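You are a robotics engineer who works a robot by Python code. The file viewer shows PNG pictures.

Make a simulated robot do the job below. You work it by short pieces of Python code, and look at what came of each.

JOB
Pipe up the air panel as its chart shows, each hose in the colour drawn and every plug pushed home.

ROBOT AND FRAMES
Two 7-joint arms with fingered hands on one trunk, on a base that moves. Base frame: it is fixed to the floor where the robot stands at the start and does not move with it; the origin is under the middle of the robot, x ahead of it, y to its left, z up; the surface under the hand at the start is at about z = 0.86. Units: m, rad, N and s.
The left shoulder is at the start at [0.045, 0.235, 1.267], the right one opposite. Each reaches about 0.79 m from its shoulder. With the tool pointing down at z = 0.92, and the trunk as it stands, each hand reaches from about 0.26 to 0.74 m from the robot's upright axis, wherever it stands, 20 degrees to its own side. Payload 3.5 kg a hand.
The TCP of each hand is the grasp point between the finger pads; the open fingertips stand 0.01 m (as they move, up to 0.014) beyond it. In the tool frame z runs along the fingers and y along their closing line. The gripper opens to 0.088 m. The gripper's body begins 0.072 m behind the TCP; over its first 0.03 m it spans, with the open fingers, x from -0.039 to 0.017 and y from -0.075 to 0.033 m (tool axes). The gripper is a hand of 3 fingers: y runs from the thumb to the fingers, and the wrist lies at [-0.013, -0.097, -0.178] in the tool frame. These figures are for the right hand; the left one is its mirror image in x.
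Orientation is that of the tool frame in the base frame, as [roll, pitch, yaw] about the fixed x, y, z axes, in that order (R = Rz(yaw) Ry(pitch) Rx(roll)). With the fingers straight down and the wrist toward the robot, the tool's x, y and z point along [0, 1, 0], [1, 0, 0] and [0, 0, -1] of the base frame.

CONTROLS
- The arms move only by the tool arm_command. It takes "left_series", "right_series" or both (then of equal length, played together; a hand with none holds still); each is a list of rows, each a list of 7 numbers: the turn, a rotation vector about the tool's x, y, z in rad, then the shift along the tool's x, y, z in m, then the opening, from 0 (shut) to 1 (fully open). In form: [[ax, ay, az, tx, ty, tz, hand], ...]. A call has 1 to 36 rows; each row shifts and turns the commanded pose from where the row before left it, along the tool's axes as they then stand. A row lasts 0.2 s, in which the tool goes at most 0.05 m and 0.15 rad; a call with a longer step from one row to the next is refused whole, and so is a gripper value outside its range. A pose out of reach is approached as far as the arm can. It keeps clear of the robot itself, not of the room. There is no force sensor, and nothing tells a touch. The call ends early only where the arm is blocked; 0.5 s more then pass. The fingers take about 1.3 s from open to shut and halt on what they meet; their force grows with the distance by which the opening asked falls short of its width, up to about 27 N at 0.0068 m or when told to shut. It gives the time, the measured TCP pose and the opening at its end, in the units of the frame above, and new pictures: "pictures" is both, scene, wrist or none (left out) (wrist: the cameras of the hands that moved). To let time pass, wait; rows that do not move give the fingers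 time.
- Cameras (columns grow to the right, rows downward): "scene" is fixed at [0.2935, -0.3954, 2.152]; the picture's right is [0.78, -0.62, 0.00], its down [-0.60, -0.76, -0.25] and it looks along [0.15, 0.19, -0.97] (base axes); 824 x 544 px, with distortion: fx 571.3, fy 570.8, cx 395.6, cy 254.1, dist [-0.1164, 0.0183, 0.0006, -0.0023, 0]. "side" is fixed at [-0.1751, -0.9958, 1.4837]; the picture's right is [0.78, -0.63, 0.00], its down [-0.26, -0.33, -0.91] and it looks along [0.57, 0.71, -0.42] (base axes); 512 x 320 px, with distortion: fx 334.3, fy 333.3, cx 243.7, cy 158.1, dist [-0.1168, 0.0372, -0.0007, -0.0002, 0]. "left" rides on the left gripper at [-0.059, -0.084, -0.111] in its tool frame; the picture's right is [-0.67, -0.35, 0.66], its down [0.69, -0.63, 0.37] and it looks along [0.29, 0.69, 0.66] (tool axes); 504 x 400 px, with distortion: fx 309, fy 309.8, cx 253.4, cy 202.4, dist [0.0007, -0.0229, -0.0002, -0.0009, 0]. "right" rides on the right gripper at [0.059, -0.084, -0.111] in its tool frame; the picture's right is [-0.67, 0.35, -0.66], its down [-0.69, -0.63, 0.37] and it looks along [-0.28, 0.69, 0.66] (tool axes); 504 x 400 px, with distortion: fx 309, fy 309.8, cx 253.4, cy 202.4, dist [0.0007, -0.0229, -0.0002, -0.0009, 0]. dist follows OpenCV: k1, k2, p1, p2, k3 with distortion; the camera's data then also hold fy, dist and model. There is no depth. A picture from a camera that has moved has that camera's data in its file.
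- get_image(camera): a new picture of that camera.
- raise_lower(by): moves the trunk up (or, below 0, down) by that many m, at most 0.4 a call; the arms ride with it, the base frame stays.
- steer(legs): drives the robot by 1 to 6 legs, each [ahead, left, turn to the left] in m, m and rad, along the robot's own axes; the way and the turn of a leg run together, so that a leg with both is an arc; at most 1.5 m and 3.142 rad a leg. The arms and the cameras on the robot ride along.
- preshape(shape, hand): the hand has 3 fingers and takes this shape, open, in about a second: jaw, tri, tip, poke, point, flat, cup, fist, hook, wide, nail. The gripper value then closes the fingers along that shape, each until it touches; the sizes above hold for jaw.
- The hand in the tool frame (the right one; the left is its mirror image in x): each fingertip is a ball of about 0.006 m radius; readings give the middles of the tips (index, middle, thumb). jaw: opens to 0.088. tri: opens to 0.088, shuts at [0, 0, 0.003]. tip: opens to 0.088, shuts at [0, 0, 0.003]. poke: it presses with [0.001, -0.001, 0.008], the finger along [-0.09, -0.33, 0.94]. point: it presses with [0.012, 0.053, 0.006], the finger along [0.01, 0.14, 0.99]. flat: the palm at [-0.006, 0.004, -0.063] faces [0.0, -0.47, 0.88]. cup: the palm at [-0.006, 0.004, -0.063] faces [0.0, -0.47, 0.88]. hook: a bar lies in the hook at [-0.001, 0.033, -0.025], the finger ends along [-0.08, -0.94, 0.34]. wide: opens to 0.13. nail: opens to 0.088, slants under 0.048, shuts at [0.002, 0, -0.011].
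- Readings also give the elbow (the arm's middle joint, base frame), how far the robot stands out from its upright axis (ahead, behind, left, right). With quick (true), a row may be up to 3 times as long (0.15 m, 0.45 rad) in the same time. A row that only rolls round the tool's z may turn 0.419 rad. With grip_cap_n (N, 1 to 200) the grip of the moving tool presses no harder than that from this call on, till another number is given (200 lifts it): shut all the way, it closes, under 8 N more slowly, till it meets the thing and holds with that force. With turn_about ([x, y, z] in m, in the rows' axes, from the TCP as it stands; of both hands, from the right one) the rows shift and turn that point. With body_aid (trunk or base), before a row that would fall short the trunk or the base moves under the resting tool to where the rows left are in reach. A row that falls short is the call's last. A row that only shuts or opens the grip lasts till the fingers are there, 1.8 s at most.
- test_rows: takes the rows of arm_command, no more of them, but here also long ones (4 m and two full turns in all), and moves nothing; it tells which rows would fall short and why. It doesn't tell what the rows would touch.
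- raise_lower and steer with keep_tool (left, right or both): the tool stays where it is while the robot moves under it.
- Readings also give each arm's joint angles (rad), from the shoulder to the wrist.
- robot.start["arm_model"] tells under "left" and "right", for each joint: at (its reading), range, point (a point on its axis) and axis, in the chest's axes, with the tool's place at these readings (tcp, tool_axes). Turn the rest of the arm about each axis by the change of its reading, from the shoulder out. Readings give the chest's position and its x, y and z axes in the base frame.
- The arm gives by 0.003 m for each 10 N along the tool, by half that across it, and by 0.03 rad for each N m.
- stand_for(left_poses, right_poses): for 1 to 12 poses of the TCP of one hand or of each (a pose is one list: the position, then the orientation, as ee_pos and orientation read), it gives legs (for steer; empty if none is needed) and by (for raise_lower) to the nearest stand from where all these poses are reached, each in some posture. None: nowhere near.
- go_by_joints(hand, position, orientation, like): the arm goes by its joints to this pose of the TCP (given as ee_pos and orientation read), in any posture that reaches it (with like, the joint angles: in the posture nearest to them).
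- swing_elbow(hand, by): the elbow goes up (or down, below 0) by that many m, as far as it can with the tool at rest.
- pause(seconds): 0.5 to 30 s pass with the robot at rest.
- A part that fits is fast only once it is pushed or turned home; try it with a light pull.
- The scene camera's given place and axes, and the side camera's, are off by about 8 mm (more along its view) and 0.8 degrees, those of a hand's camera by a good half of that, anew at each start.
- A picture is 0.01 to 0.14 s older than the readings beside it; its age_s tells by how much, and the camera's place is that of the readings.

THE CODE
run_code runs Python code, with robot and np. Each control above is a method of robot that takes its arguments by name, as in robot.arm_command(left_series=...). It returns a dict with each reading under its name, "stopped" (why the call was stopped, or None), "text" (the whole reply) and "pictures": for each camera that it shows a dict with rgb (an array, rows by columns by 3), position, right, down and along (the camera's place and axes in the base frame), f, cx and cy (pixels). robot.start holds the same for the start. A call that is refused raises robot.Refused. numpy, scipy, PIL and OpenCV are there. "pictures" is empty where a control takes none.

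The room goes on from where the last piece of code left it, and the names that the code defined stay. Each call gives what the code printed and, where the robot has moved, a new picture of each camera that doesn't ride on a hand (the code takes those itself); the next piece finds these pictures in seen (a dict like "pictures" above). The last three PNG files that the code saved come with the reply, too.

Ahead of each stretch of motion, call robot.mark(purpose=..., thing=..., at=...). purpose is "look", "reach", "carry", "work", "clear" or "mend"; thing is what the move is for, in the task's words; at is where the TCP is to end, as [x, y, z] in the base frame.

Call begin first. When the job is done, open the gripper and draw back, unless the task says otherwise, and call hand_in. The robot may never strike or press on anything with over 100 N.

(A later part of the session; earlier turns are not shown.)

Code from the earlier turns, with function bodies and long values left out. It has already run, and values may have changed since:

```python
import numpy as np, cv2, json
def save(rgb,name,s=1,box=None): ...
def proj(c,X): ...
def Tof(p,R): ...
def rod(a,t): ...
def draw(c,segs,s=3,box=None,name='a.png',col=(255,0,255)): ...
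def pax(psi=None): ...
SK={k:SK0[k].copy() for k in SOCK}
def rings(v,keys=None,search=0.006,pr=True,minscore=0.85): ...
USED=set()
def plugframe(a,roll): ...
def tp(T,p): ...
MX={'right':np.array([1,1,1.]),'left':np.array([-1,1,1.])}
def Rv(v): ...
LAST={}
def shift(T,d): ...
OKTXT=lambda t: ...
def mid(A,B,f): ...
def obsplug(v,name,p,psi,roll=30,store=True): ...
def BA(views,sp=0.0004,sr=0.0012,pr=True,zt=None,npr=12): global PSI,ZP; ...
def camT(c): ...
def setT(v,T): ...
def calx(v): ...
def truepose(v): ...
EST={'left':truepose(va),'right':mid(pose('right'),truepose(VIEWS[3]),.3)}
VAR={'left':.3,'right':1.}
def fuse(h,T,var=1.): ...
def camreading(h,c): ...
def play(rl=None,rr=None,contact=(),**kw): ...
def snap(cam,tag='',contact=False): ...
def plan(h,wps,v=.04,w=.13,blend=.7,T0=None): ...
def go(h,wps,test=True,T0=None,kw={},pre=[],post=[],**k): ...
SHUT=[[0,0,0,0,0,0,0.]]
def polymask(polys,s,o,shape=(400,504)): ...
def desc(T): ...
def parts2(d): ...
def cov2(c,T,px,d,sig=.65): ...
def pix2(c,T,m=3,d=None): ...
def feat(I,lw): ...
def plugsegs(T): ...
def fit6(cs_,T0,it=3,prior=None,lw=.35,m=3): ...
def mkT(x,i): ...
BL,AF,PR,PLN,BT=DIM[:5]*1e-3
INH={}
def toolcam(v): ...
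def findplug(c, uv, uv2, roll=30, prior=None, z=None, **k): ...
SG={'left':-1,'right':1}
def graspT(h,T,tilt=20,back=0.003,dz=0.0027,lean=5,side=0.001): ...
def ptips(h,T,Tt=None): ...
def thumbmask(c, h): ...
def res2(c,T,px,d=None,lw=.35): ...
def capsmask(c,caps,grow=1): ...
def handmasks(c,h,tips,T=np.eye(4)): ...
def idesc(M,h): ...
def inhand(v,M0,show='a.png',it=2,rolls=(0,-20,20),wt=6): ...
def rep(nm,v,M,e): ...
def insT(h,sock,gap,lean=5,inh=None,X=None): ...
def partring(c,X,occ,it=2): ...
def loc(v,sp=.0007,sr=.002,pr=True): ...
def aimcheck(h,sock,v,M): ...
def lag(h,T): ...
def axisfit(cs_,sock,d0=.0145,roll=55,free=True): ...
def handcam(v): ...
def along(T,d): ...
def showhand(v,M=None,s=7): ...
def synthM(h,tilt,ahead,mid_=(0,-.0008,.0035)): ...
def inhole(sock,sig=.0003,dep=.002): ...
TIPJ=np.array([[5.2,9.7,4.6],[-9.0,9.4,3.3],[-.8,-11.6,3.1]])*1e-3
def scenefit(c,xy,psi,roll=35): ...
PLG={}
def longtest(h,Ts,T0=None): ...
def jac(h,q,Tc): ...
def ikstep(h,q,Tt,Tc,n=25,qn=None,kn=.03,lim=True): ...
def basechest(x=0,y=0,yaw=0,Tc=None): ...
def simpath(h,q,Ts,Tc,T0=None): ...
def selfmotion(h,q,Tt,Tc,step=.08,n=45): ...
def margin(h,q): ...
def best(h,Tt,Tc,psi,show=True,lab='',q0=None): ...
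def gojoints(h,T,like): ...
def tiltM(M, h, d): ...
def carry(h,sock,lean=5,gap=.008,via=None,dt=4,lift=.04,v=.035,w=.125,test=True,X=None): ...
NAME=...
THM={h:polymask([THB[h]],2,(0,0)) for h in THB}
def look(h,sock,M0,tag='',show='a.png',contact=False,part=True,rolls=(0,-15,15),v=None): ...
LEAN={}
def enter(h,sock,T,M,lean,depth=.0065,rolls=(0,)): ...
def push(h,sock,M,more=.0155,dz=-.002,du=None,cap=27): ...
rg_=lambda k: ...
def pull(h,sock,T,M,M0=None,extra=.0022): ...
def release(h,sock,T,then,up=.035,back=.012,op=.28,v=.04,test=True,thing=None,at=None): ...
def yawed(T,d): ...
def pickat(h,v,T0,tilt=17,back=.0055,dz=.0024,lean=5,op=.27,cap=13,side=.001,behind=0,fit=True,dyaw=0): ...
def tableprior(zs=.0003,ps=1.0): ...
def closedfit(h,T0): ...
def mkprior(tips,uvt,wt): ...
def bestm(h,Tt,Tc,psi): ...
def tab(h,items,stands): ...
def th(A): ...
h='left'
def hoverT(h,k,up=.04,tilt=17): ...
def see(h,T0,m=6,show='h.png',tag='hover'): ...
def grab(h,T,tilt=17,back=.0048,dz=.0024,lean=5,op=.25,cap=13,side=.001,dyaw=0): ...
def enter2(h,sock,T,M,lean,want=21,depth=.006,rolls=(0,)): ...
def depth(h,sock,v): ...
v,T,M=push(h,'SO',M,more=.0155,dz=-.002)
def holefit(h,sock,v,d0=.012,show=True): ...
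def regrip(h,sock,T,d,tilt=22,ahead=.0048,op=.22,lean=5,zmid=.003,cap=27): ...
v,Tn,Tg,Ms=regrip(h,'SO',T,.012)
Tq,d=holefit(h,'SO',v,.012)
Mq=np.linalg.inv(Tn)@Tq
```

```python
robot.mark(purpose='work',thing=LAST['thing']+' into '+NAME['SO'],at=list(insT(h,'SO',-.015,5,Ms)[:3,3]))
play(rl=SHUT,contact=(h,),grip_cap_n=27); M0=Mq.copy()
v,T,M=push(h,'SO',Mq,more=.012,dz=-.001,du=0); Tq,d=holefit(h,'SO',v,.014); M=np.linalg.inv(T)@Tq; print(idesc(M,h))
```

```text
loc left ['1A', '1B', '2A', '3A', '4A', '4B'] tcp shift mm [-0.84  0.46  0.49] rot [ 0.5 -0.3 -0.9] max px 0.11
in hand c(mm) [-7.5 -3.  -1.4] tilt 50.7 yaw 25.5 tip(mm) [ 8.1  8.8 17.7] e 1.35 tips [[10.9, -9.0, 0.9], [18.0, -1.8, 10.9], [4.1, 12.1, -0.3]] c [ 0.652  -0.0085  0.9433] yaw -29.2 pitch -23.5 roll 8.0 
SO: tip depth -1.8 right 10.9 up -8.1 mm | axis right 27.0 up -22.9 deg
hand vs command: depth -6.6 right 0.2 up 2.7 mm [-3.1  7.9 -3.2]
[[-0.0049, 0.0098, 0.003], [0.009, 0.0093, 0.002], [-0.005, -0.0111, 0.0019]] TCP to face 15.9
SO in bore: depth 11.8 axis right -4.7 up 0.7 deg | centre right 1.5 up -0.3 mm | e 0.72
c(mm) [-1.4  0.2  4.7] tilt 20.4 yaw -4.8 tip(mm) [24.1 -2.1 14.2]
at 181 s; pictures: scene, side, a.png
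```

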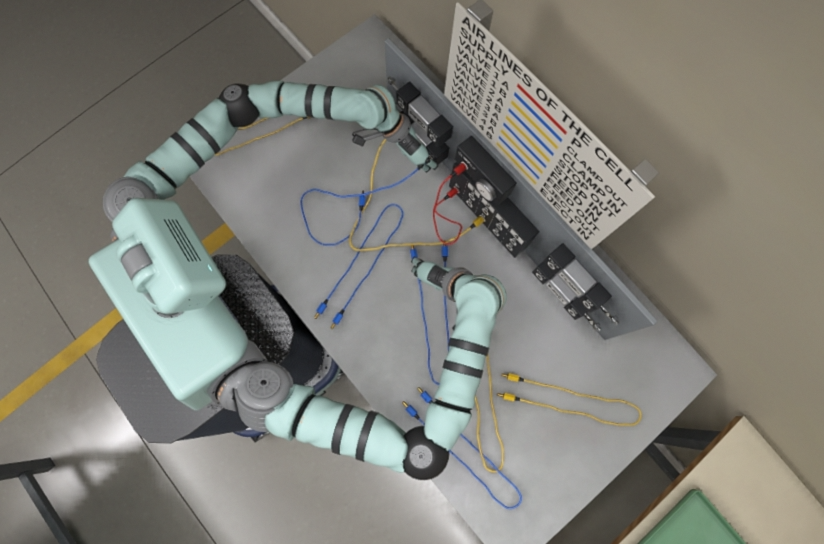

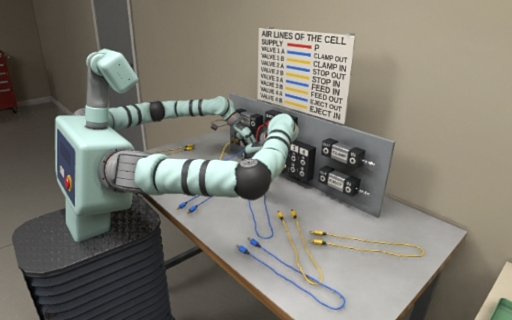

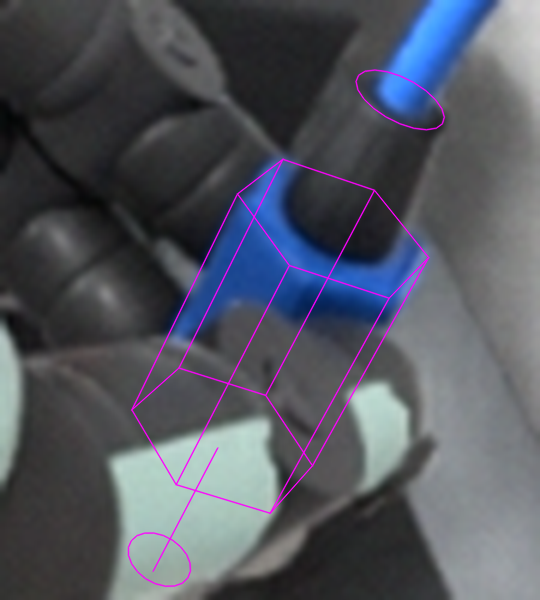

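```python
print(SG)
n_,u_,w_=pax()
rows,_=plan(h,[(shift(EST[h],-u_*.003),0)],v=.0015,w=.03); play(rl=rows,contact=(h,)); LAST['comp']=LAST['comp']-u_*.003
def feel(h,sock,d0=.014):
    v=snap(h,sock,True); v['tipsread']=v['tips']; v['tips']=TIPJ*MX[h]; rings(v,pr=False); T=loc(v,.002,.005); lag(h,T)
    Tq,d=holefit(h,sock,v,d0); M=np.linalg.inv(T)@Tq; n,u,w=pax()
    print(idesc(M,h),'| tips (along,right,up)',[np.round((tp(T,p)-Tq[:3,3])@np.array([n,u,w]).T*1e3,1).tolist() for p in v['tipsread']],'TCP to face %.1f'%((SK[sock]-T[:3,3])@n*1e3)); return v,T,M,d
v,T,M,d=feel(h,'SO')
```

```text
{'left': -1, 'right': 1}
loc left ['1A', '1B', '2A', '3A', '4A', '4B'] tcp shift mm [-0.68 -0.01 -0.13] rot [ 0.8 -0.  -2. ] max px 0.07
hand vs command: depth -6.3 right 2.4 up 2.8 mm [-3.2  8.4 -5.5]
SO in bore: depth 12.3 axis right -4.6 up 0.8 deg | centre right 1.7 up -0.4 mm | e 0.83
c(mm) [-1.4  1.1  5. ] tilt 20.3 yaw -4.8 tip(mm) [24.2 -1.2 14.5] | tips (along,right,up) [[-4.1, 10.0, 2.3], [8.5, 7.6, 7.3], [-4.5, -12.3, 0.5]] TCP to face 15.5
at 182 s; pictures: scene, side, a.png
```

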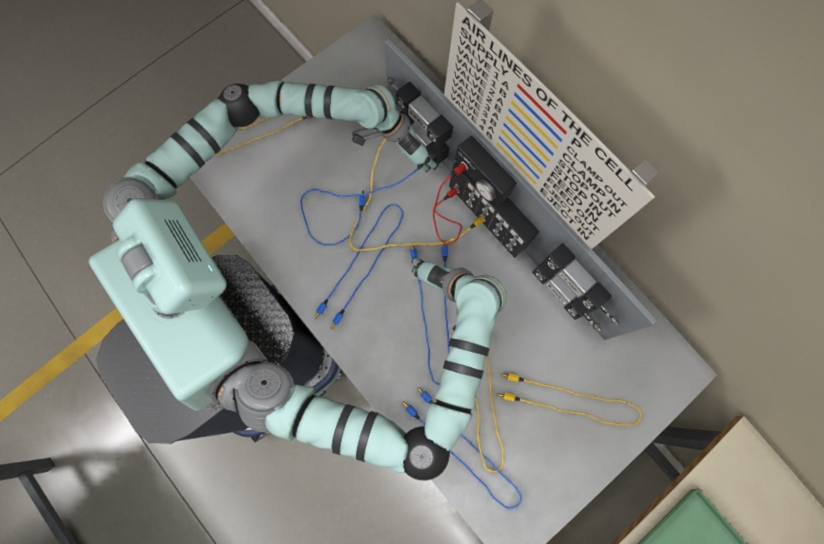

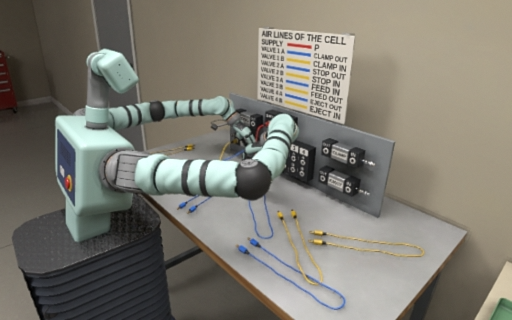

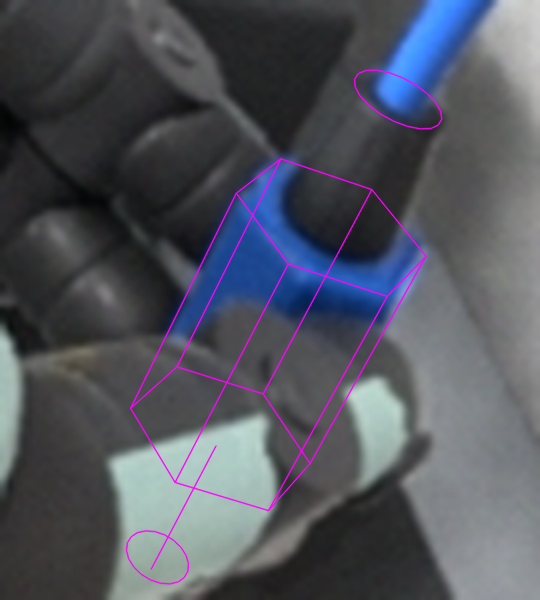

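```python
def synthM2(h,tilt,ahead,yaw=-12,mid_=(0,-.001,.003)):
    t,f=np.radians([tilt,yaw]); a=np.array([-np.cos(t)*np.cos(f),np.sin(f),np.sin(t)*np.cos(f)])*MX[h]; y=np.array([0,1.,0]); y=y-a*(a@y); y/=np.linalg.norm(y)
    return Tof(np.array(mid_)*MX[h]+ahead*a,np.c_[a,y,np.cross(a,y)])
def regrip(h,sock,T,d,tilt=26,ahead=.0052,yaw=-12,op=.22,lean=5,zmid=.0028):
    n,u,w=pax(); key='rl' if h=='left' else 'rr'
    Ms=synthM2(h,tilt,ahead,yaw,(0,-.001,zmid)); Tg=insT(h,sock,-d,lean,Ms)
    t=longtest(h,[Tg,shift(Tg,n*.012)]); assert OKTXT(t),t
    robot.mark(purpose='mend',thing=LAST['thing']+' in '+NAME[sock],at=list(Tg[:3,3]))
    rows,_=plan(h,[(shift(T,-n*.002),0)],v=.005,w=.04); play(**{key:rows+[[0,0,0,0,0,0,op]]},contact=(h,))
    rows,_=plan(h,[(Tg,op)],v=.005,w=.07); play(**{key:rows},contact=(h,))
    v,Tn,Mq,dd=feel(h,sock,d); print('wanted',idesc(Ms,h)); EST[h]=mid(EST[h],Tn,.7)
    return v,Tn,Mq,dd,Ms
Ms=synthM2(h,26,.0052); print([np.round(tp(np.linalg.inv(Ms),p)*1e3,1) for p in TIPJ*MX[h]])
v,Tn,Mq,d,Ms=regrip(h,'SO',T,.0113)
```

```text
[array([-11.3,   9.6,   3.7]), array([ 0.7, 11.9, -3.7]), array([ -2.2, -10.2,  -0.3])]
loc left ['4A'] tcp shift mm [-0.1  -0.1   0.26] rot [-0.5 -0.1 -0.2] max px 0.00
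hand vs command: depth -0.5 right 1.2 up -1.3 mm [-1.   4.4  4.6]
SO in bore: depth 9.8 axis right 0.2 up -0.4 deg | centre right -0.1 up 0.4 mm | e 0.68
c(mm) [ 4.3 -3.   2.8] tilt 26.2 yaw -11.6 tip(mm) [28.3 -8.5 14.7] | tips (along,right,up) [[-12.4, 16.0, -2.1], [0.3, 18.9, 4.2], [-1.5, -14.3, -3.7]] TCP to face 23.2
wanted c(mm) [ 4.6 -2.1  5. ] tilt 26.0 yaw -12.0 tip(mm) [28.6 -7.8 16.8]
at 185 s; pictures: scene, side, a.png
```

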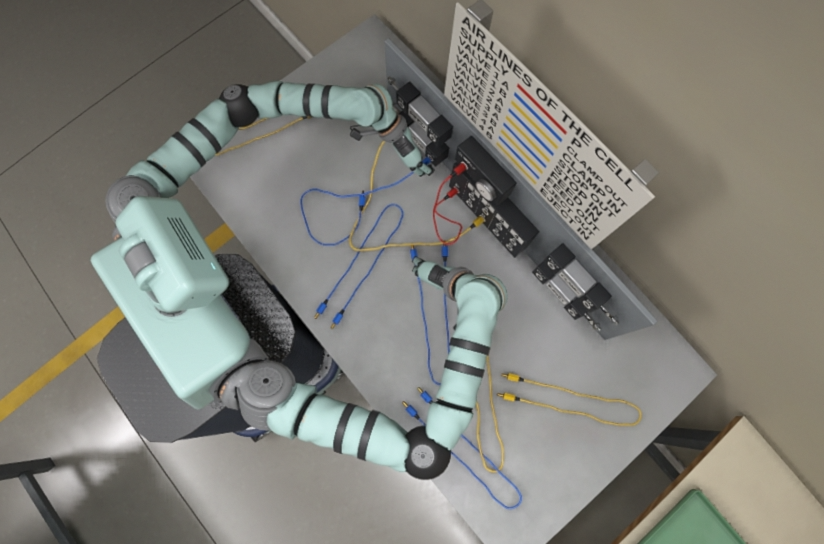

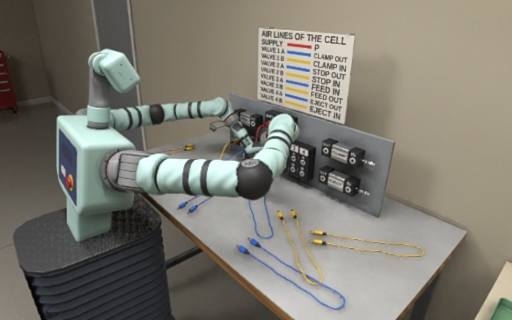

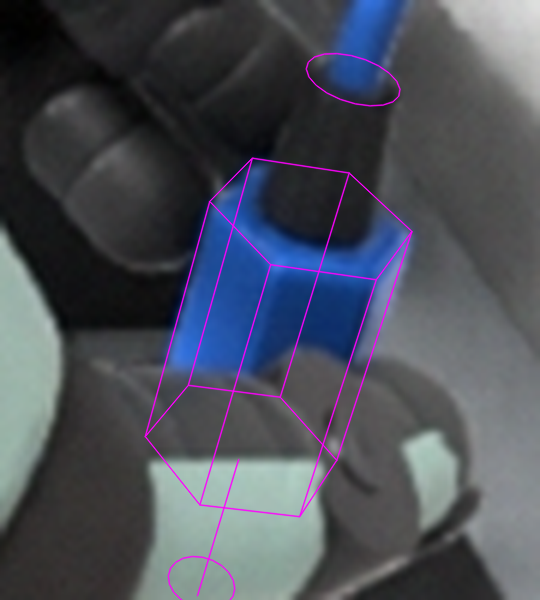

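```python
def push2(h,sock,more=.013,dz=-.001,du=.001,cap=27,shut=False):
    n,u,w=pax(); key='rl' if h=='left' else 'rr'; du=du*SG[h]
    robot.mark(purpose='work',thing=LAST['thing']+' into '+NAME[sock],at=list(EST[h][:3,3]+n*more))
    if shut: play(**{key:SHUT},contact=(h,),grip_cap_n=cap)
    E0=EST[h].copy()
    rows,_=plan(h,[(shift(E0,n*more*.55+w*dz*.7+u*du*.7),0),(shift(E0,n*more+w*dz+u*du),0)],v=.003,w=.03,blend=.3)
    play(**{key:rows},contact=(h,),grip_cap_n=cap); LAST['comp']=w*dz+u*du
    return feel(h,sock)
M0=Mq.copy()
v,T,M,d=push2(h,'SO',more=.0125,dz=-.0008,du=.0012,shut=True)
```

```text
loc left ['3A'] tcp shift mm [-0.39 -0.11 -0.23] rot [ 0.3  0.2 -0.7] max px 0.00
hand vs command: depth -4.6 right -0.3 up 2.3 mm [ 1.3  3.5 -4.5]
SO in bore: depth 15.4 axis right -3.2 up -0.2 deg | centre right 0.9 up 0.1 mm | e 0.62
c(mm) [1.7 0.1 4.2] tilt 25.6 yaw -15.2 tip(mm) [25.4 -7.1 15.6] | tips (along,right,up) [[-7.1, 11.4, 0.3], [3.8, 8.9, 6.4], [-4.1, -9.9, -1.1]] TCP to face 15.1
at 187 s; pictures: scene, side, a.png
```

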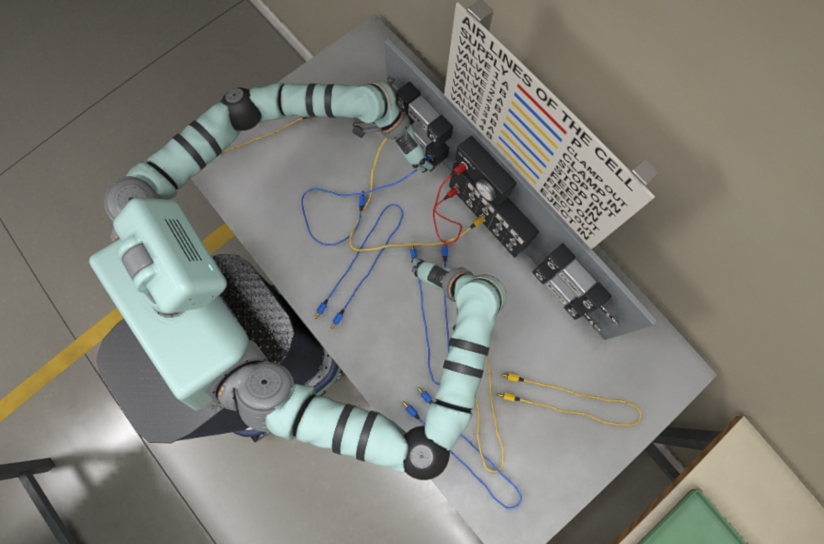

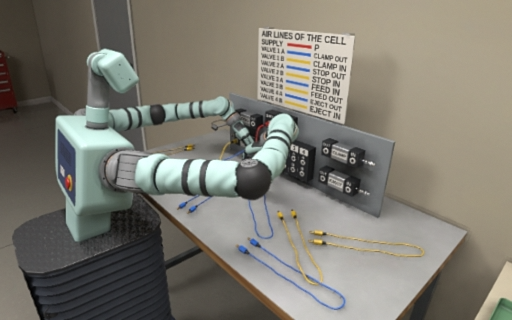

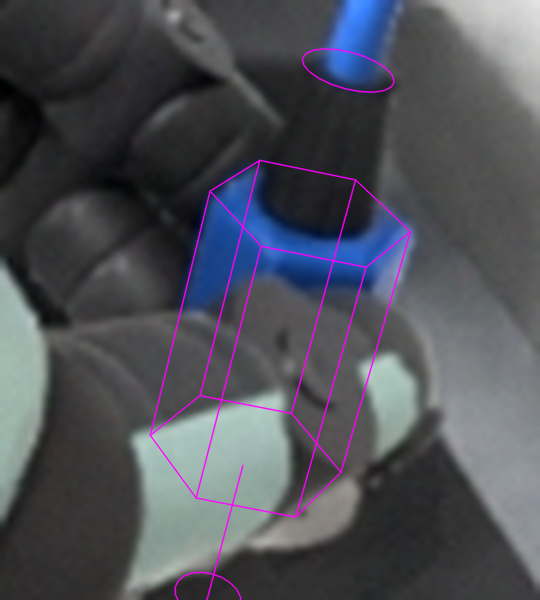

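```python
def pull2(h,sock,T,extra=.0042):
    n,u,w=pax(); lg=(EST[h][:3,3]-T[:3,3])@n
    robot.mark(purpose='work',thing='light pull on '+LAST['thing']+' in '+NAME[sock],at=list(T[:3,3]-n*.003))
    rows,_=plan(h,[(shift(EST[h],-n*(lg+extra)-LAST['comp']),0)],v=.004,w=.03,blend=.3)
    play(**{'rl' if h=='left' else 'rr':rows},contact=(h,),grip_cap_n=13)
    return feel(h,sock)
v,T,M,d=pull2(h,'SO',T)
```

```text
loc left ['3A'] tcp shift mm [-0.89 -0.26 -0.57] rot [ 0.9  0.5 -1.6] max px 0.00
hand vs command: depth 1.9 right -1.9 up 0.7 mm [ 1.5 -0.6 -0.5]
SO in bore: depth 15.6 axis right 0.0 up 2.0 deg | centre right 0.1 up -0.5 mm | e 0.78
c(mm) [ 3.8 -0.7  5.2] tilt 23.9 yaw -11.6 tip(mm) [28.3 -6.3 16. ] | tips (along,right,up) [[-11.3, 9.4, -0.7], [2.8, 9.0, 6.5], [-2.4, -11.4, 0.8]] TCP to face 17.4
at 188 s; pictures: scene, side, a.png
```

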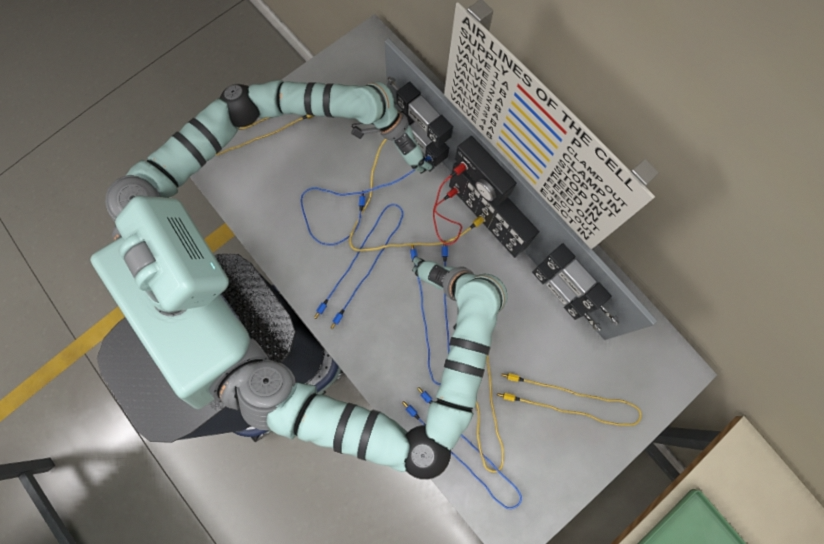

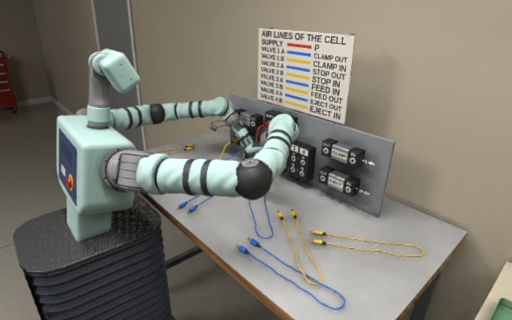

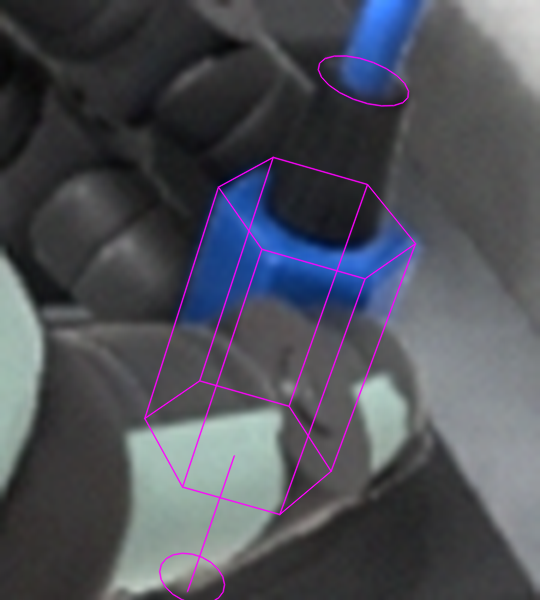

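```python
USED.add('SO')
Hv=hoverT(h,'yB2')
def th(A):
    B=mid(A,Hv,.4); B[:3,3]=[.575,.07,.995]; C=mid(A,Hv,.85); C[:3,3]=[.54,.24,.95]; return [(B,.24),(C,.24),(Hv,.24)]
release(h,'SO',T,th,op=.24,back=.018,thing='yellow hose plug',at=graspT(h,PLG['yB2'])[:3,3])
LAST['thing']='yellow hose plug'
v,T,e=see(h,PLG['yB2'])
```

```text
left at [0.5345 0.292  0.9094] err mm [-0.28 -0.33 -1.53] mrad [-3.8 -2.9 -0.4] open 0.0214 
  q [1.072, 1.384, -0.827, 1.564, 2.637, -1.384, -1.208] elbow [0.2384, 0.4965, 1.0805] chest [0.0363, 0.0004, 1.0947]
plug c [0.5403 0.2928 0.8685] yaw -11.7 pitch 0.2 roll 25.2 tip [0.5671 0.2873 0.8686] e 0.76 moved 1.0 mm
at 193 s; pictures: scene, side, h.png
```

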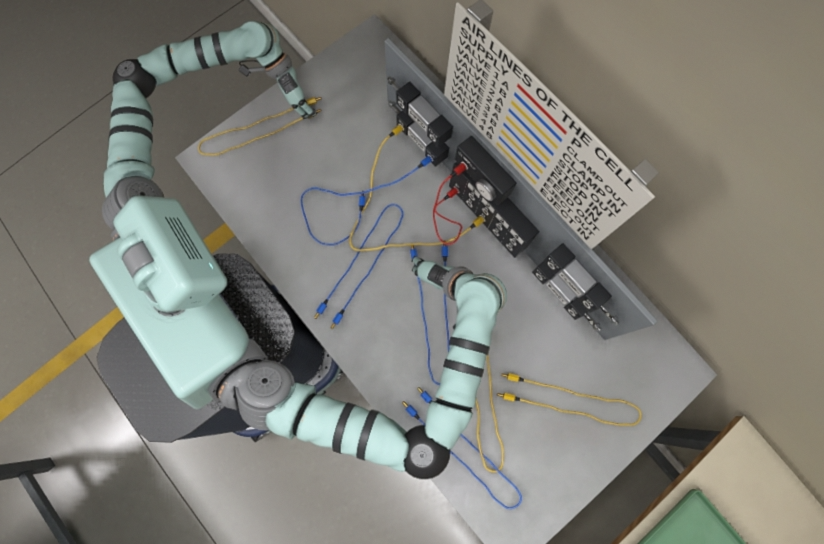

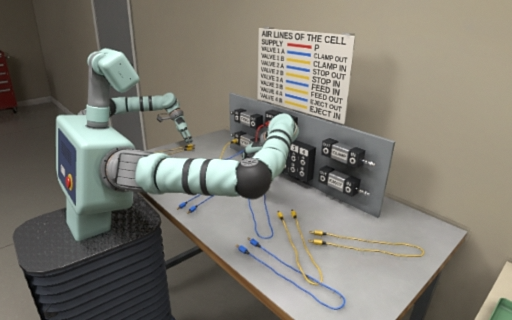

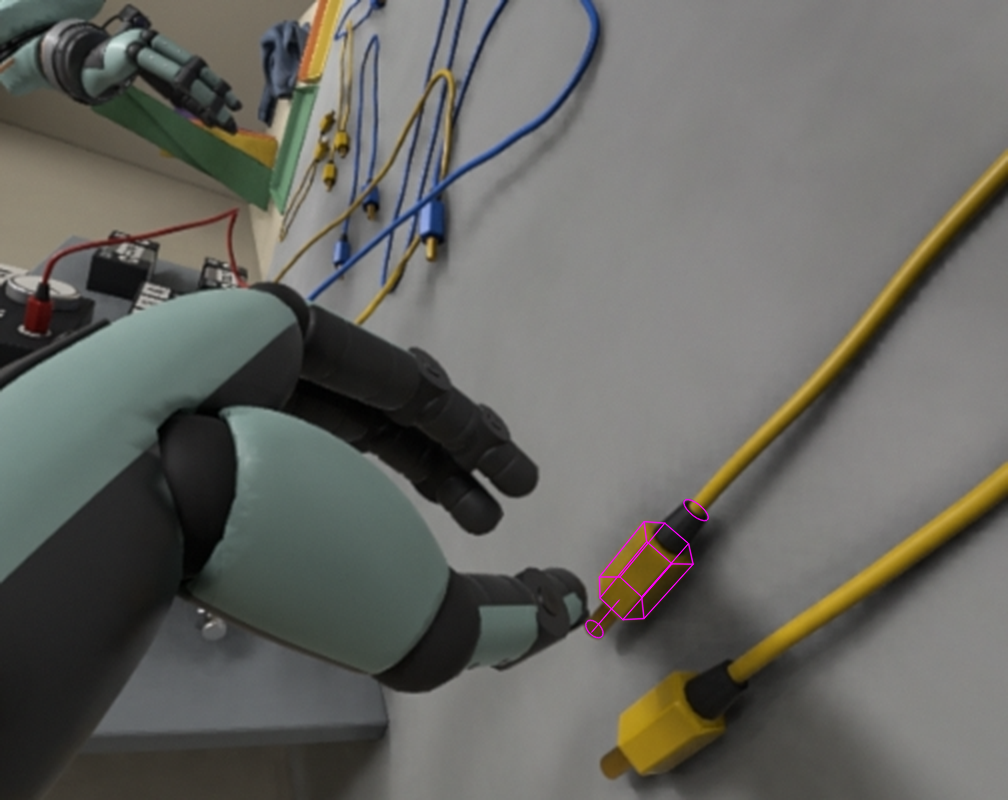

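```python
v1,M=grab(h,T,tilt=14,back=.0042,dz=.002,op=.21,dyaw=-5)
```

```text
left at [0.5351 0.2922 0.8714] err mm [-0.9  -0.89  0.87] mrad [ 4.7  1.2 -0.8] open 0.0184 
  q [1.079, 1.279, -0.867, 1.438, 2.653, -1.515, -1.255] elbow [0.2572, 0.4873, 1.0643] chest [0.0358, 0.0001, 1.0948]
closed c(mm) [ 3.6 -1.1  3.5] tilt 13.7 yaw 0.2 tip(mm) [30.1 -1.  10. ] e 0.79 tips [[-8.2, -11.0, -2.2], [5.3, -10.3, 2.4], [-2.8, 10.5, -1.2]] c [0.5402 0.2922 0.8685] yaw -16.9 pitch 0.2 roll 32.2 
[[-0.0043, 0.0102, 0.0026], [0.009, 0.0102, 0.0028], [0.0008, -0.0116, 0.0022]]
at 195 s; pictures: scene, side, a.png
```

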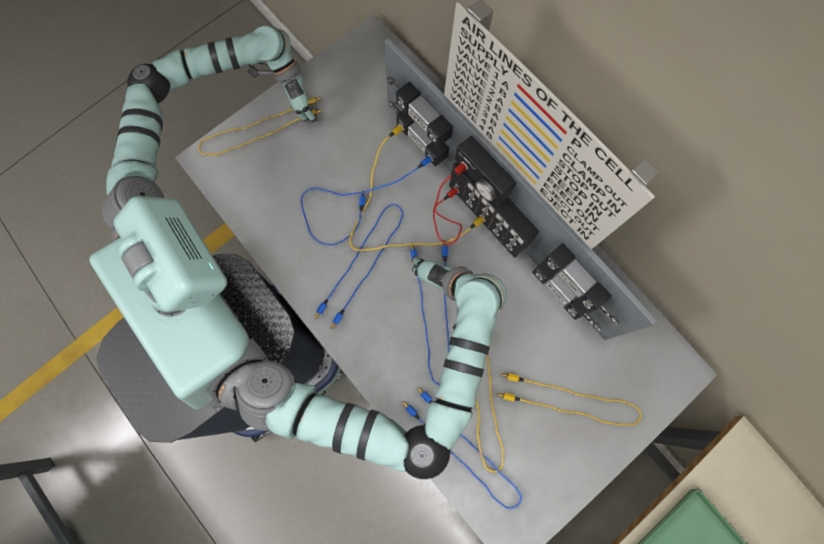

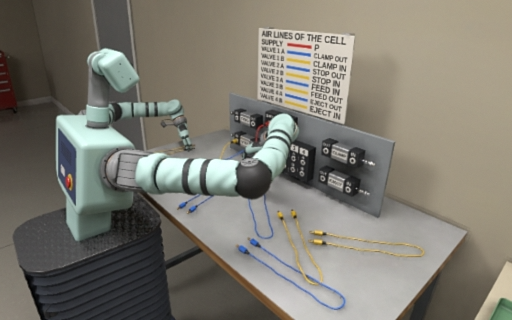

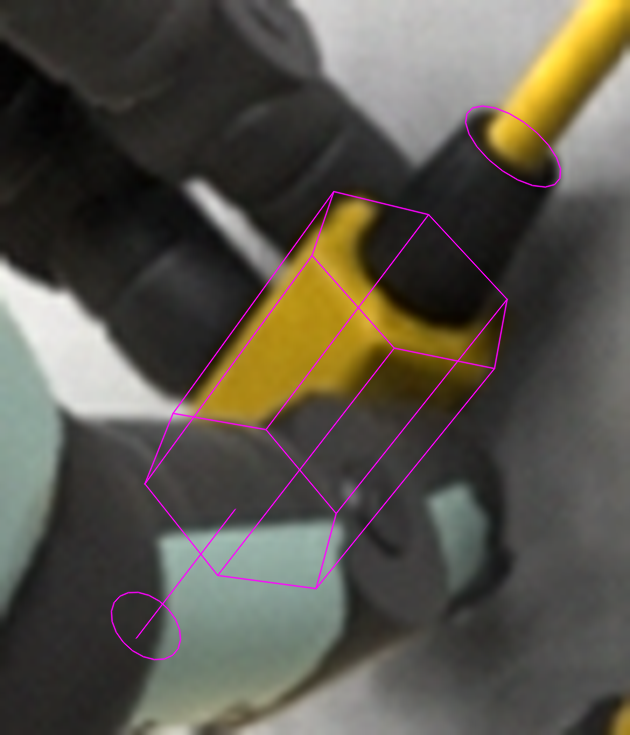

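```python
Mx=carry(h,'FO',lean=5,via=[(.4,[.545,.17,.99]),(.75,[.575,.04,1.05])],dt=0,lift=.035)
v,T,M=look(h,'FO',Mx); save(v['rgb'],'l.png')
```

```text
left at [ 0.6347 -0.0099  1.0477] err mm [-0.25  1.38 -0.71] mrad [-2.8  0.9  1.3] open 0.0081 
  q [1.798, 0.66, -1.079, 1.1, 2.269, -1.314, -0.445] elbow [0.3913, 0.2884, 1.1453] chest [0.0367, -0.0002, 1.0944]
loc left ['1A', '2A', '3A', '3B'] tcp shift mm [0.38 0.44 0.12] rot [ 0.  -0.2  0.1] max px 0.06
in hand c(mm) [ 2.5 -1.2  3.8] tilt 14.5 yaw 1.7 tip(mm) [28.9 -0.3 10.7] e 0.85 tips [[-6.9, -11.3, -1.7], [6.5, -10.1, 3.1], [-2.1, 10.4, -0.7]] c [ 0.638  -0.0102  1.0447] yaw 0.1 pitch -0.7 roll 2.8 
FO: tip depth -8.8 right 0.1 up -1.3 mm | axis right 1.6 up -0.7 deg
at 200 s; pictures: scene, side, a.png, l.png
```

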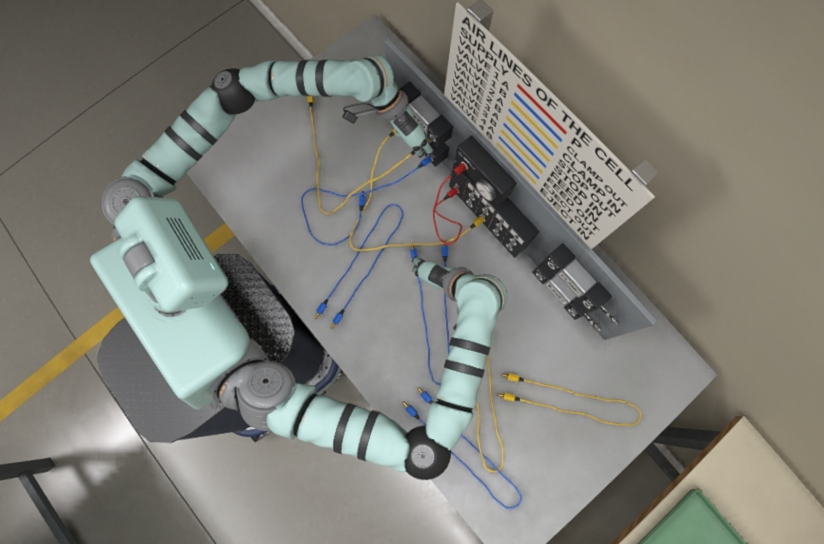

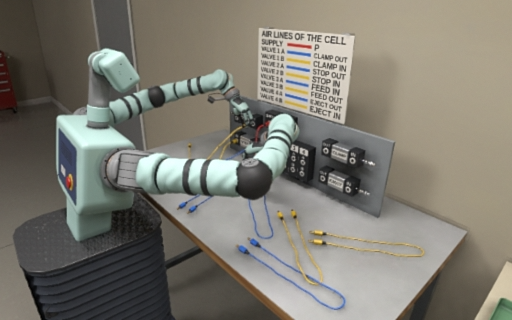

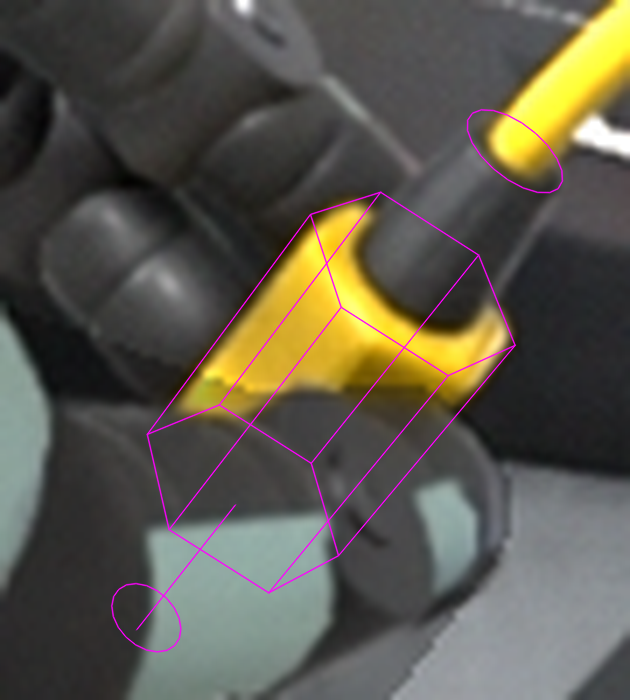

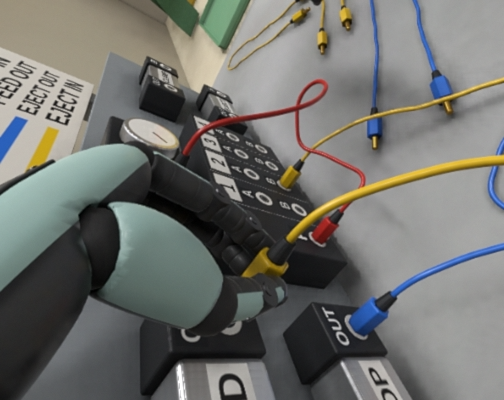

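```python
def turnM(M,h,dtilt,dyaw):
    M1=tiltM(M,h,dtilt); a=M1[:3,0]; k=np.cross(a,[0,1.,0]); k/=np.linalg.norm(k)
    p0=np.array([0,-.001,.0035]); p=M1[:3,3]+a*((p0-M1[:3,3])@a); R=rod(k,np.radians(dyaw)); return Tof(p-R@p,R)@M1
def enter3(h,sock,T,M,lean=5,tilt=None,yaw=-11,d1=.0055,d2=.008):
    INH[h]=M; EST[h]=T; VAR[h]=.1; LEAN[h]=lean; a=M[:3,0]
    t0=np.degrees(np.arctan2(a[2],abs(a[0]))); y0=np.degrees(np.arcsin(a[1])); M2=turnM(M,h,0 if tilt is None else max(0,tilt-t0),min(0,yaw-y0)); print('aim',idesc(M2,h))
    robot.mark(purpose='work',thing=LAST['thing']+' into '+NAME[sock],at=list(insT(h,sock,-.015,lean,M2)[:3,3]))
    wps=[(insT(h,sock,.002,lean),0,1.5),(insT(h,sock,-d1,lean),0),(insT(h,sock,-d2,lean,M2),0,1.5)]
    rows,_=plan(h,wps,v=.003,w=.04,blend=.3)
    t=longtest(h,[insT(h,sock,-d1,lean),insT(h,sock,-d2,lean,M2),insT(h,sock,-.024,lean,M2)]); assert OKTXT(t),t
    play(**{'rl' if h=='left' else 'rr':rows},contact=(h,))
    return feel(h,sock,d2)
Mm=mid(Mx,Tof(M[:3,3],np.c_[M[:3,0],np.cross(Mx[:3,2],M[:3,0])/np.linalg.norm(np.cross(Mx[:3,2],M[:3,0])),np.cross(M[:3,0],np.cross(Mx[:3,2],M[:3,0]))/np.linalg.norm(np.cross(Mx[:3,2],M[:3,0]))]),.6)
print(idesc(Mm,h)); aimcheck(h,'FO',v,Mm)
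v,T,M,d=enter3(h,'FO',T,Mm)
```

```text
c(mm) [ 2.9 -1.1  3.7] tilt 14.2 yaw 1.1 tip(mm) [29.4 -0.6 10.4]
FO: tip depth -8.5 right -0.2 up -0.9 mm | axis right 0.9 up -0.4 deg
aim c(mm) [ 2.9 -1.7  3.7] tilt 14.2 yaw -11.0 tip(mm) [28.9 -6.9 10.3]
loc left ['1A', '2A'] tcp shift mm [-0.51 -0.65  0.02] rot [-0.   0.4 -0.3] max px 0.03
hand vs command: depth -0.7 right -0.9 up -0.8 mm [ 3.6  5.6 -3.5]
FO in bore: depth 5.6 axis right 2.5 up 1.9 deg | centre right -1.2 up -0.9 mm | e 0.83
c(mm) [ 1.2 -1.7  3.4] tilt 12.2 yaw -8.5 tip(mm) [27.7 -5.8  9.1] | tips (along,right,up) [[-8.9, 9.7, -1.6], [5.4, 11.5, 2.9], [-1.6, -10.8, -1.8]] TCP to face 24.0
at 202 s; pictures: scene, side, a.png
```

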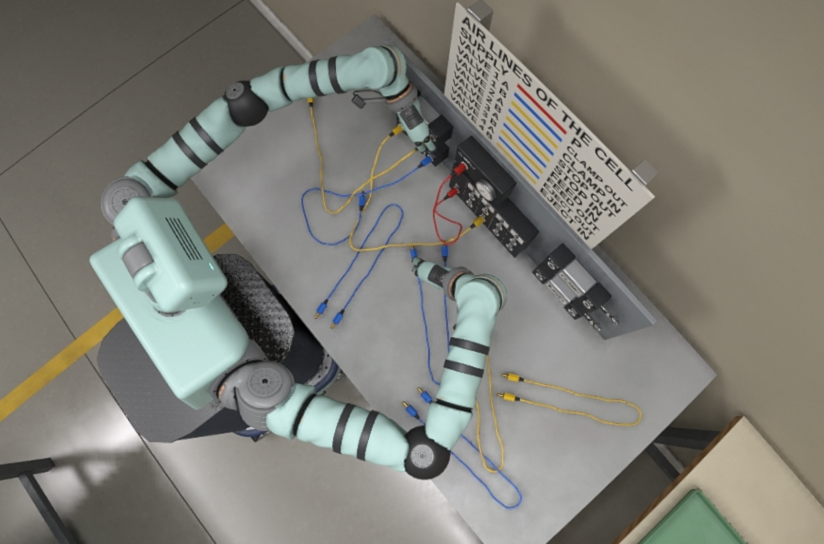

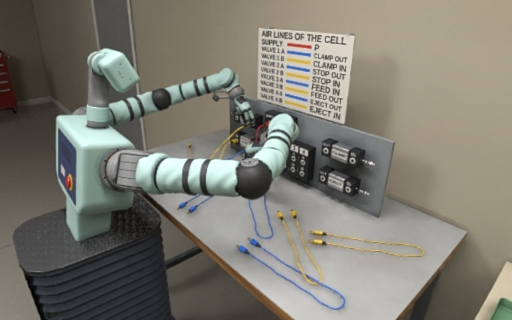

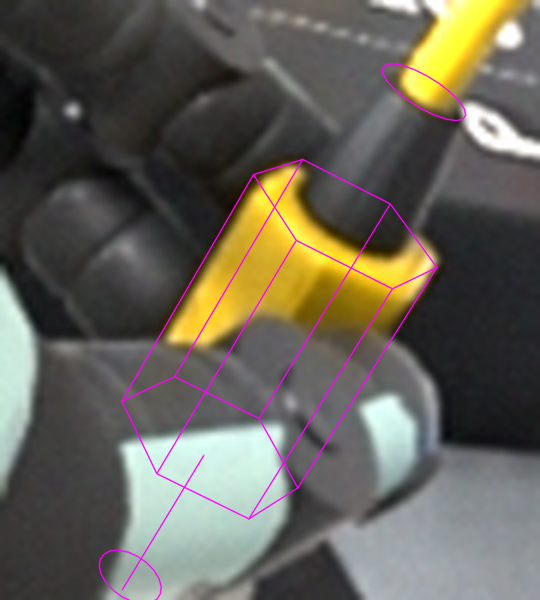

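```python
v,T,M,d=push2(h,'FO',more=.015,dz=0,du=.0008)
```

```text
loc left ['1A'] tcp shift mm [-1.02 -0.08 -0.48] rot [ 0.5  1.  -1.2] max px 0.00
hand vs command: depth -3.8 right 0.8 up 1.8 mm [ 2.6  2.6 -9.5]
FO in bore: depth 13.8 axis right -0.7 up -2.5 deg | centre right 0.2 up 0.8 mm | e 0.85
c(mm) [-2.4 -0.6  3.4] tilt 16.5 yaw -12.4 tip(mm) [23.2 -6.5 11. ] | tips (along,right,up) [[-5.8, 11.1, -0.8], [9.6, 8.8, 5.1], [-0.9, -9.6, -0.3]] TCP to face 12.1
at 204 s; pictures: scene, side, a.png
```

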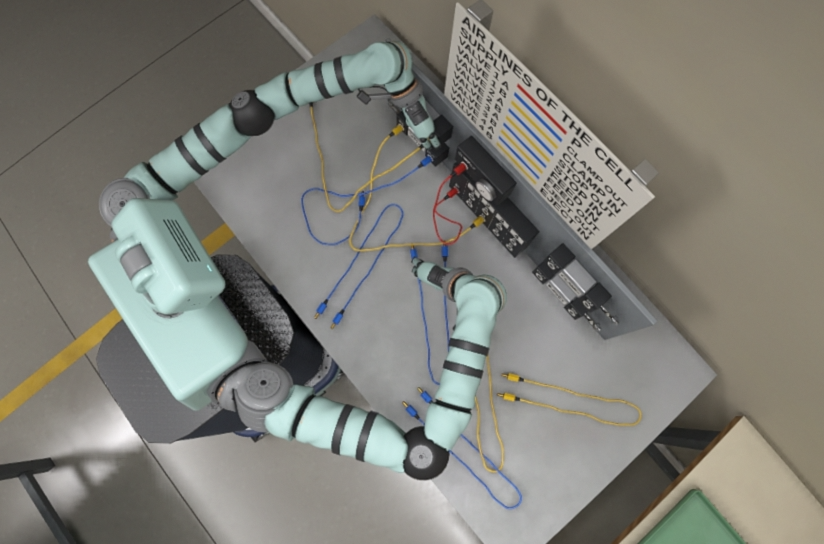

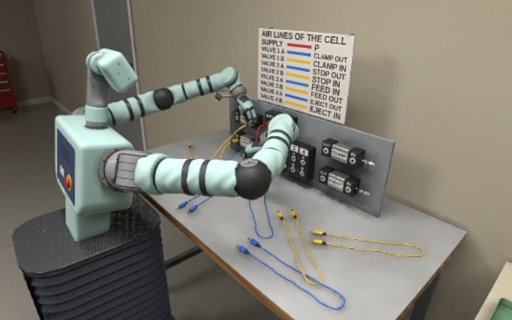

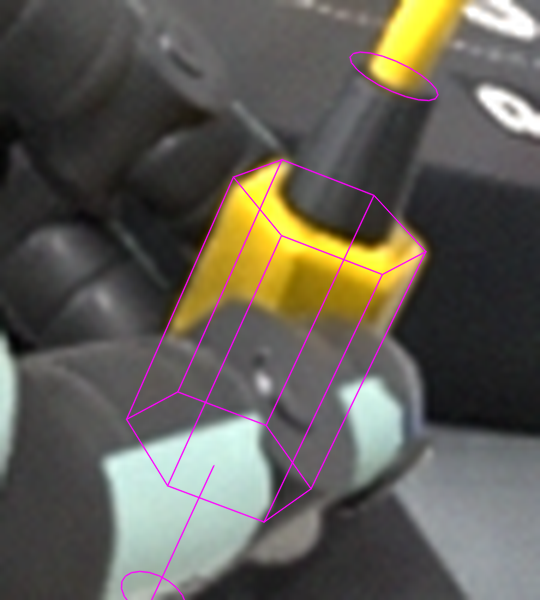

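```python
v,T,M,d=pull2(h,'FO',T,extra=.0048)
cc=calx(v); cc['occ'],cc['nolum']=handmasks(toolcam(v),h,v['tipsread']); print(axisfit([cc],'FO',roll=0)[0])
p=partring(calx(v),SK['FO'],THM[h]); print(p and (np.round((p['X']-SK['FO'])*1e3,2),p['rms'],p['frac']))
save(cv2.resize(np.asarray(v['rgb'],np.uint8),None,fx=2,fy=2,interpolation=cv2.INTER_CUBIC),'l.png')
```

```text
loc left ['1A'] tcp shift mm [-0.91  0.12 -0.73] rot [ 0.9  1.  -1. ] max px 0.00
hand vs command: depth 2.6 right -0.1 up 0.6 mm [ 2.7 -0.2 -2.3]
FO in bore: depth 13.3 axis right 2.5 up 0.7 deg | centre right -0.9 up -0.2 mm | e 0.84
c(mm) [-1.  -1.9  3.5] tilt 13.7 yaw -8.6 tip(mm) [25.3 -5.9  9.9] | tips (along,right,up) [[-6.2, 11.0, -0.1], [8.0, 9.7, 4.9], [-0.4, -9.1, 0.0]] TCP to face 14.3
13.578208878723714
None
at 205 s; pictures: scene, side, a.png, l.png
```

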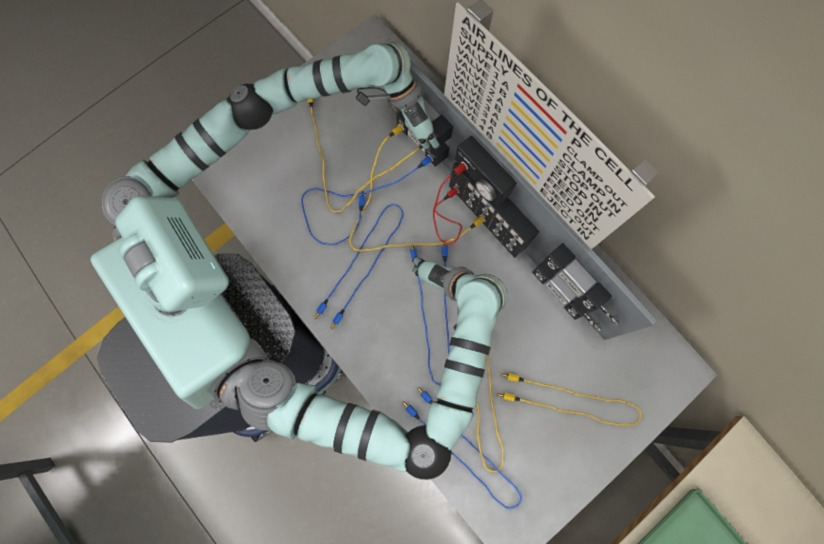

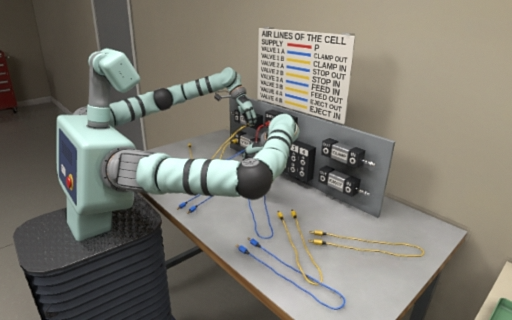

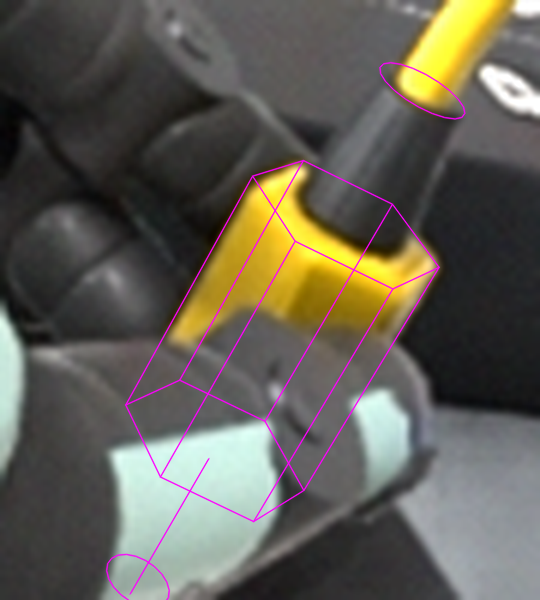

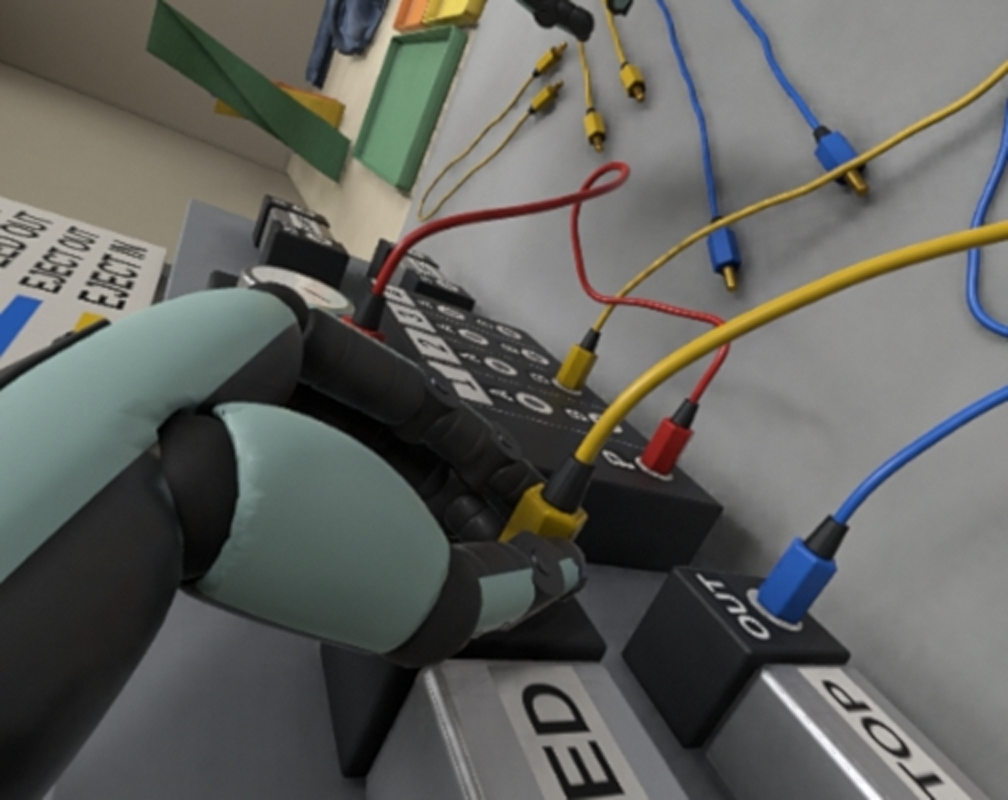

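```python
cc=calx(v); cc['occ']=None; cc['nolum']=None
for k in('SO','P','2B'):
    d_,Tp_,e_=axisfit([cc],k,roll=0); 
    Tq,e,sd=fit6([cc],Tp_,prior=inhole(k,dep=.005,sig=.003)); dd=tp(Tq,[BL/2+PLN,0,0])-SK[k]
    print(k,round(d_,2),round(e_,2),'free',np.round(dd@np.array(pax()).T*1e3,1),round(e,2))
for k in('SO','P','2B','1B','2A'):
    occ=np.zeros(cc['rgb'].shape[:2],bool)
    if k in USED:
        px=pix2(cc,axisfit([cc],k,roll=0)[1],1).astype(int); occ[px[:,1],px[:,0]]=True
    p=partring(cc,SK[k],occ); print(k,p and (np.round((p['X']-SK[k])@np.array(pax()).T*1e3,2),round(p['rms'],3),round(p['frac'],2)))
```

```text
SO 14.53 1.26 free [16.7  2.2 -3. ] 0.82
P 14.53 1.22 free [15.9  1.6 -0.9] 0.79
2B 14.26 1.23 free [15.1  1.5  0.3] 0.81
SO (array([0.  , 0.1 , 0.26]), np.float64(0.06), np.float64(0.22))
P (array([0.  , 0.19, 0.38]), np.float64(0.132), np.float64(0.16))
2B None
1B (array([-0.  ,  0.32, -0.25]), np.float64(0.233), np.float64(1.0))
2A (array([ 0.  , -0.12, -0.03]), np.float64(0.094), np.float64(1.01))
at 205 s; pictures: none, as the robot has not moved
```

```python
def regrip2(h,sock,T,d,tilt=15,ahead=.006,yaw=-11,op=.2,lean=5,zmid=.0028,unload=0.):
    n,u,w=pax(); key='rl' if h=='left' else 'rr'
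    Ms=synthM2(h,tilt,ahead,yaw,(0,-.001,zmid)); Tg=insT(h,sock,-d,lean,Ms)
    t=longtest(h,[Tg,shift(Tg,n*.012)]); assert OKTXT(t),t
    robot.mark(purpose='mend',thing=LAST['thing']+' in '+NAME[sock],at=list(Tg[:3,3]))
    rows,_=plan(h,[(shift(T,-n*unload),0)],v=.005,w=.04); play(**{key:rows+[[0,0,0,0,0,0,op]]},contact=(h,))
    rows,_=plan(h,[(Tg,op)],v=.005,w=.07); play(**{key:rows},contact=(h,))
    v,Tn,Mq,dd=feel(h,sock,d); print('wanted',idesc(Ms,h))
    return v,Tn,Mq,dd
def ondepth(h,sock,v):
    cc=calx(v); cc['occ'],cc['nolum']=handmasks(toolcam(v),h,v['tipsread']); d=axisfit([cc],sock,roll=0)[0]; print(sock,'depth on axis %.2f'%d); return d
v,T,M,d=regrip2(h,'FO',T,.0138); ondepth(h,'FO',v)
```

```text
loc left ['1A'] tcp shift mm [-0.05 -0.03  0.  ] rot [-0.   0.  -0.1] max px 0.00
hand vs command: depth -0.3 right 0.2 up -0.3 mm [ 3.1  0.5 -3.9]
FO in bore: depth 12.8 axis right 3.2 up -1.0 deg | centre right -1.5 up 0.3 mm | e 0.81
c(mm) [ 4.9 -3.6  3.4] tilt 16.3 yaw -8.1 tip(mm) [30.9 -7.4 11. ] | tips (along,right,up) [[-13.2, 16.4, -0.5], [0.4, 18.0, 3.1], [-2.7, -11.6, -1.7]] TCP to face 20.7
wanted c(mm) [ 5.7 -2.1  4.3] tilt 15.0 yaw -11.0 tip(mm) [31.6 -7.4 11.3]
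FO depth on axis 13.91
at 208 s; pictures: scene, side, a.png
```

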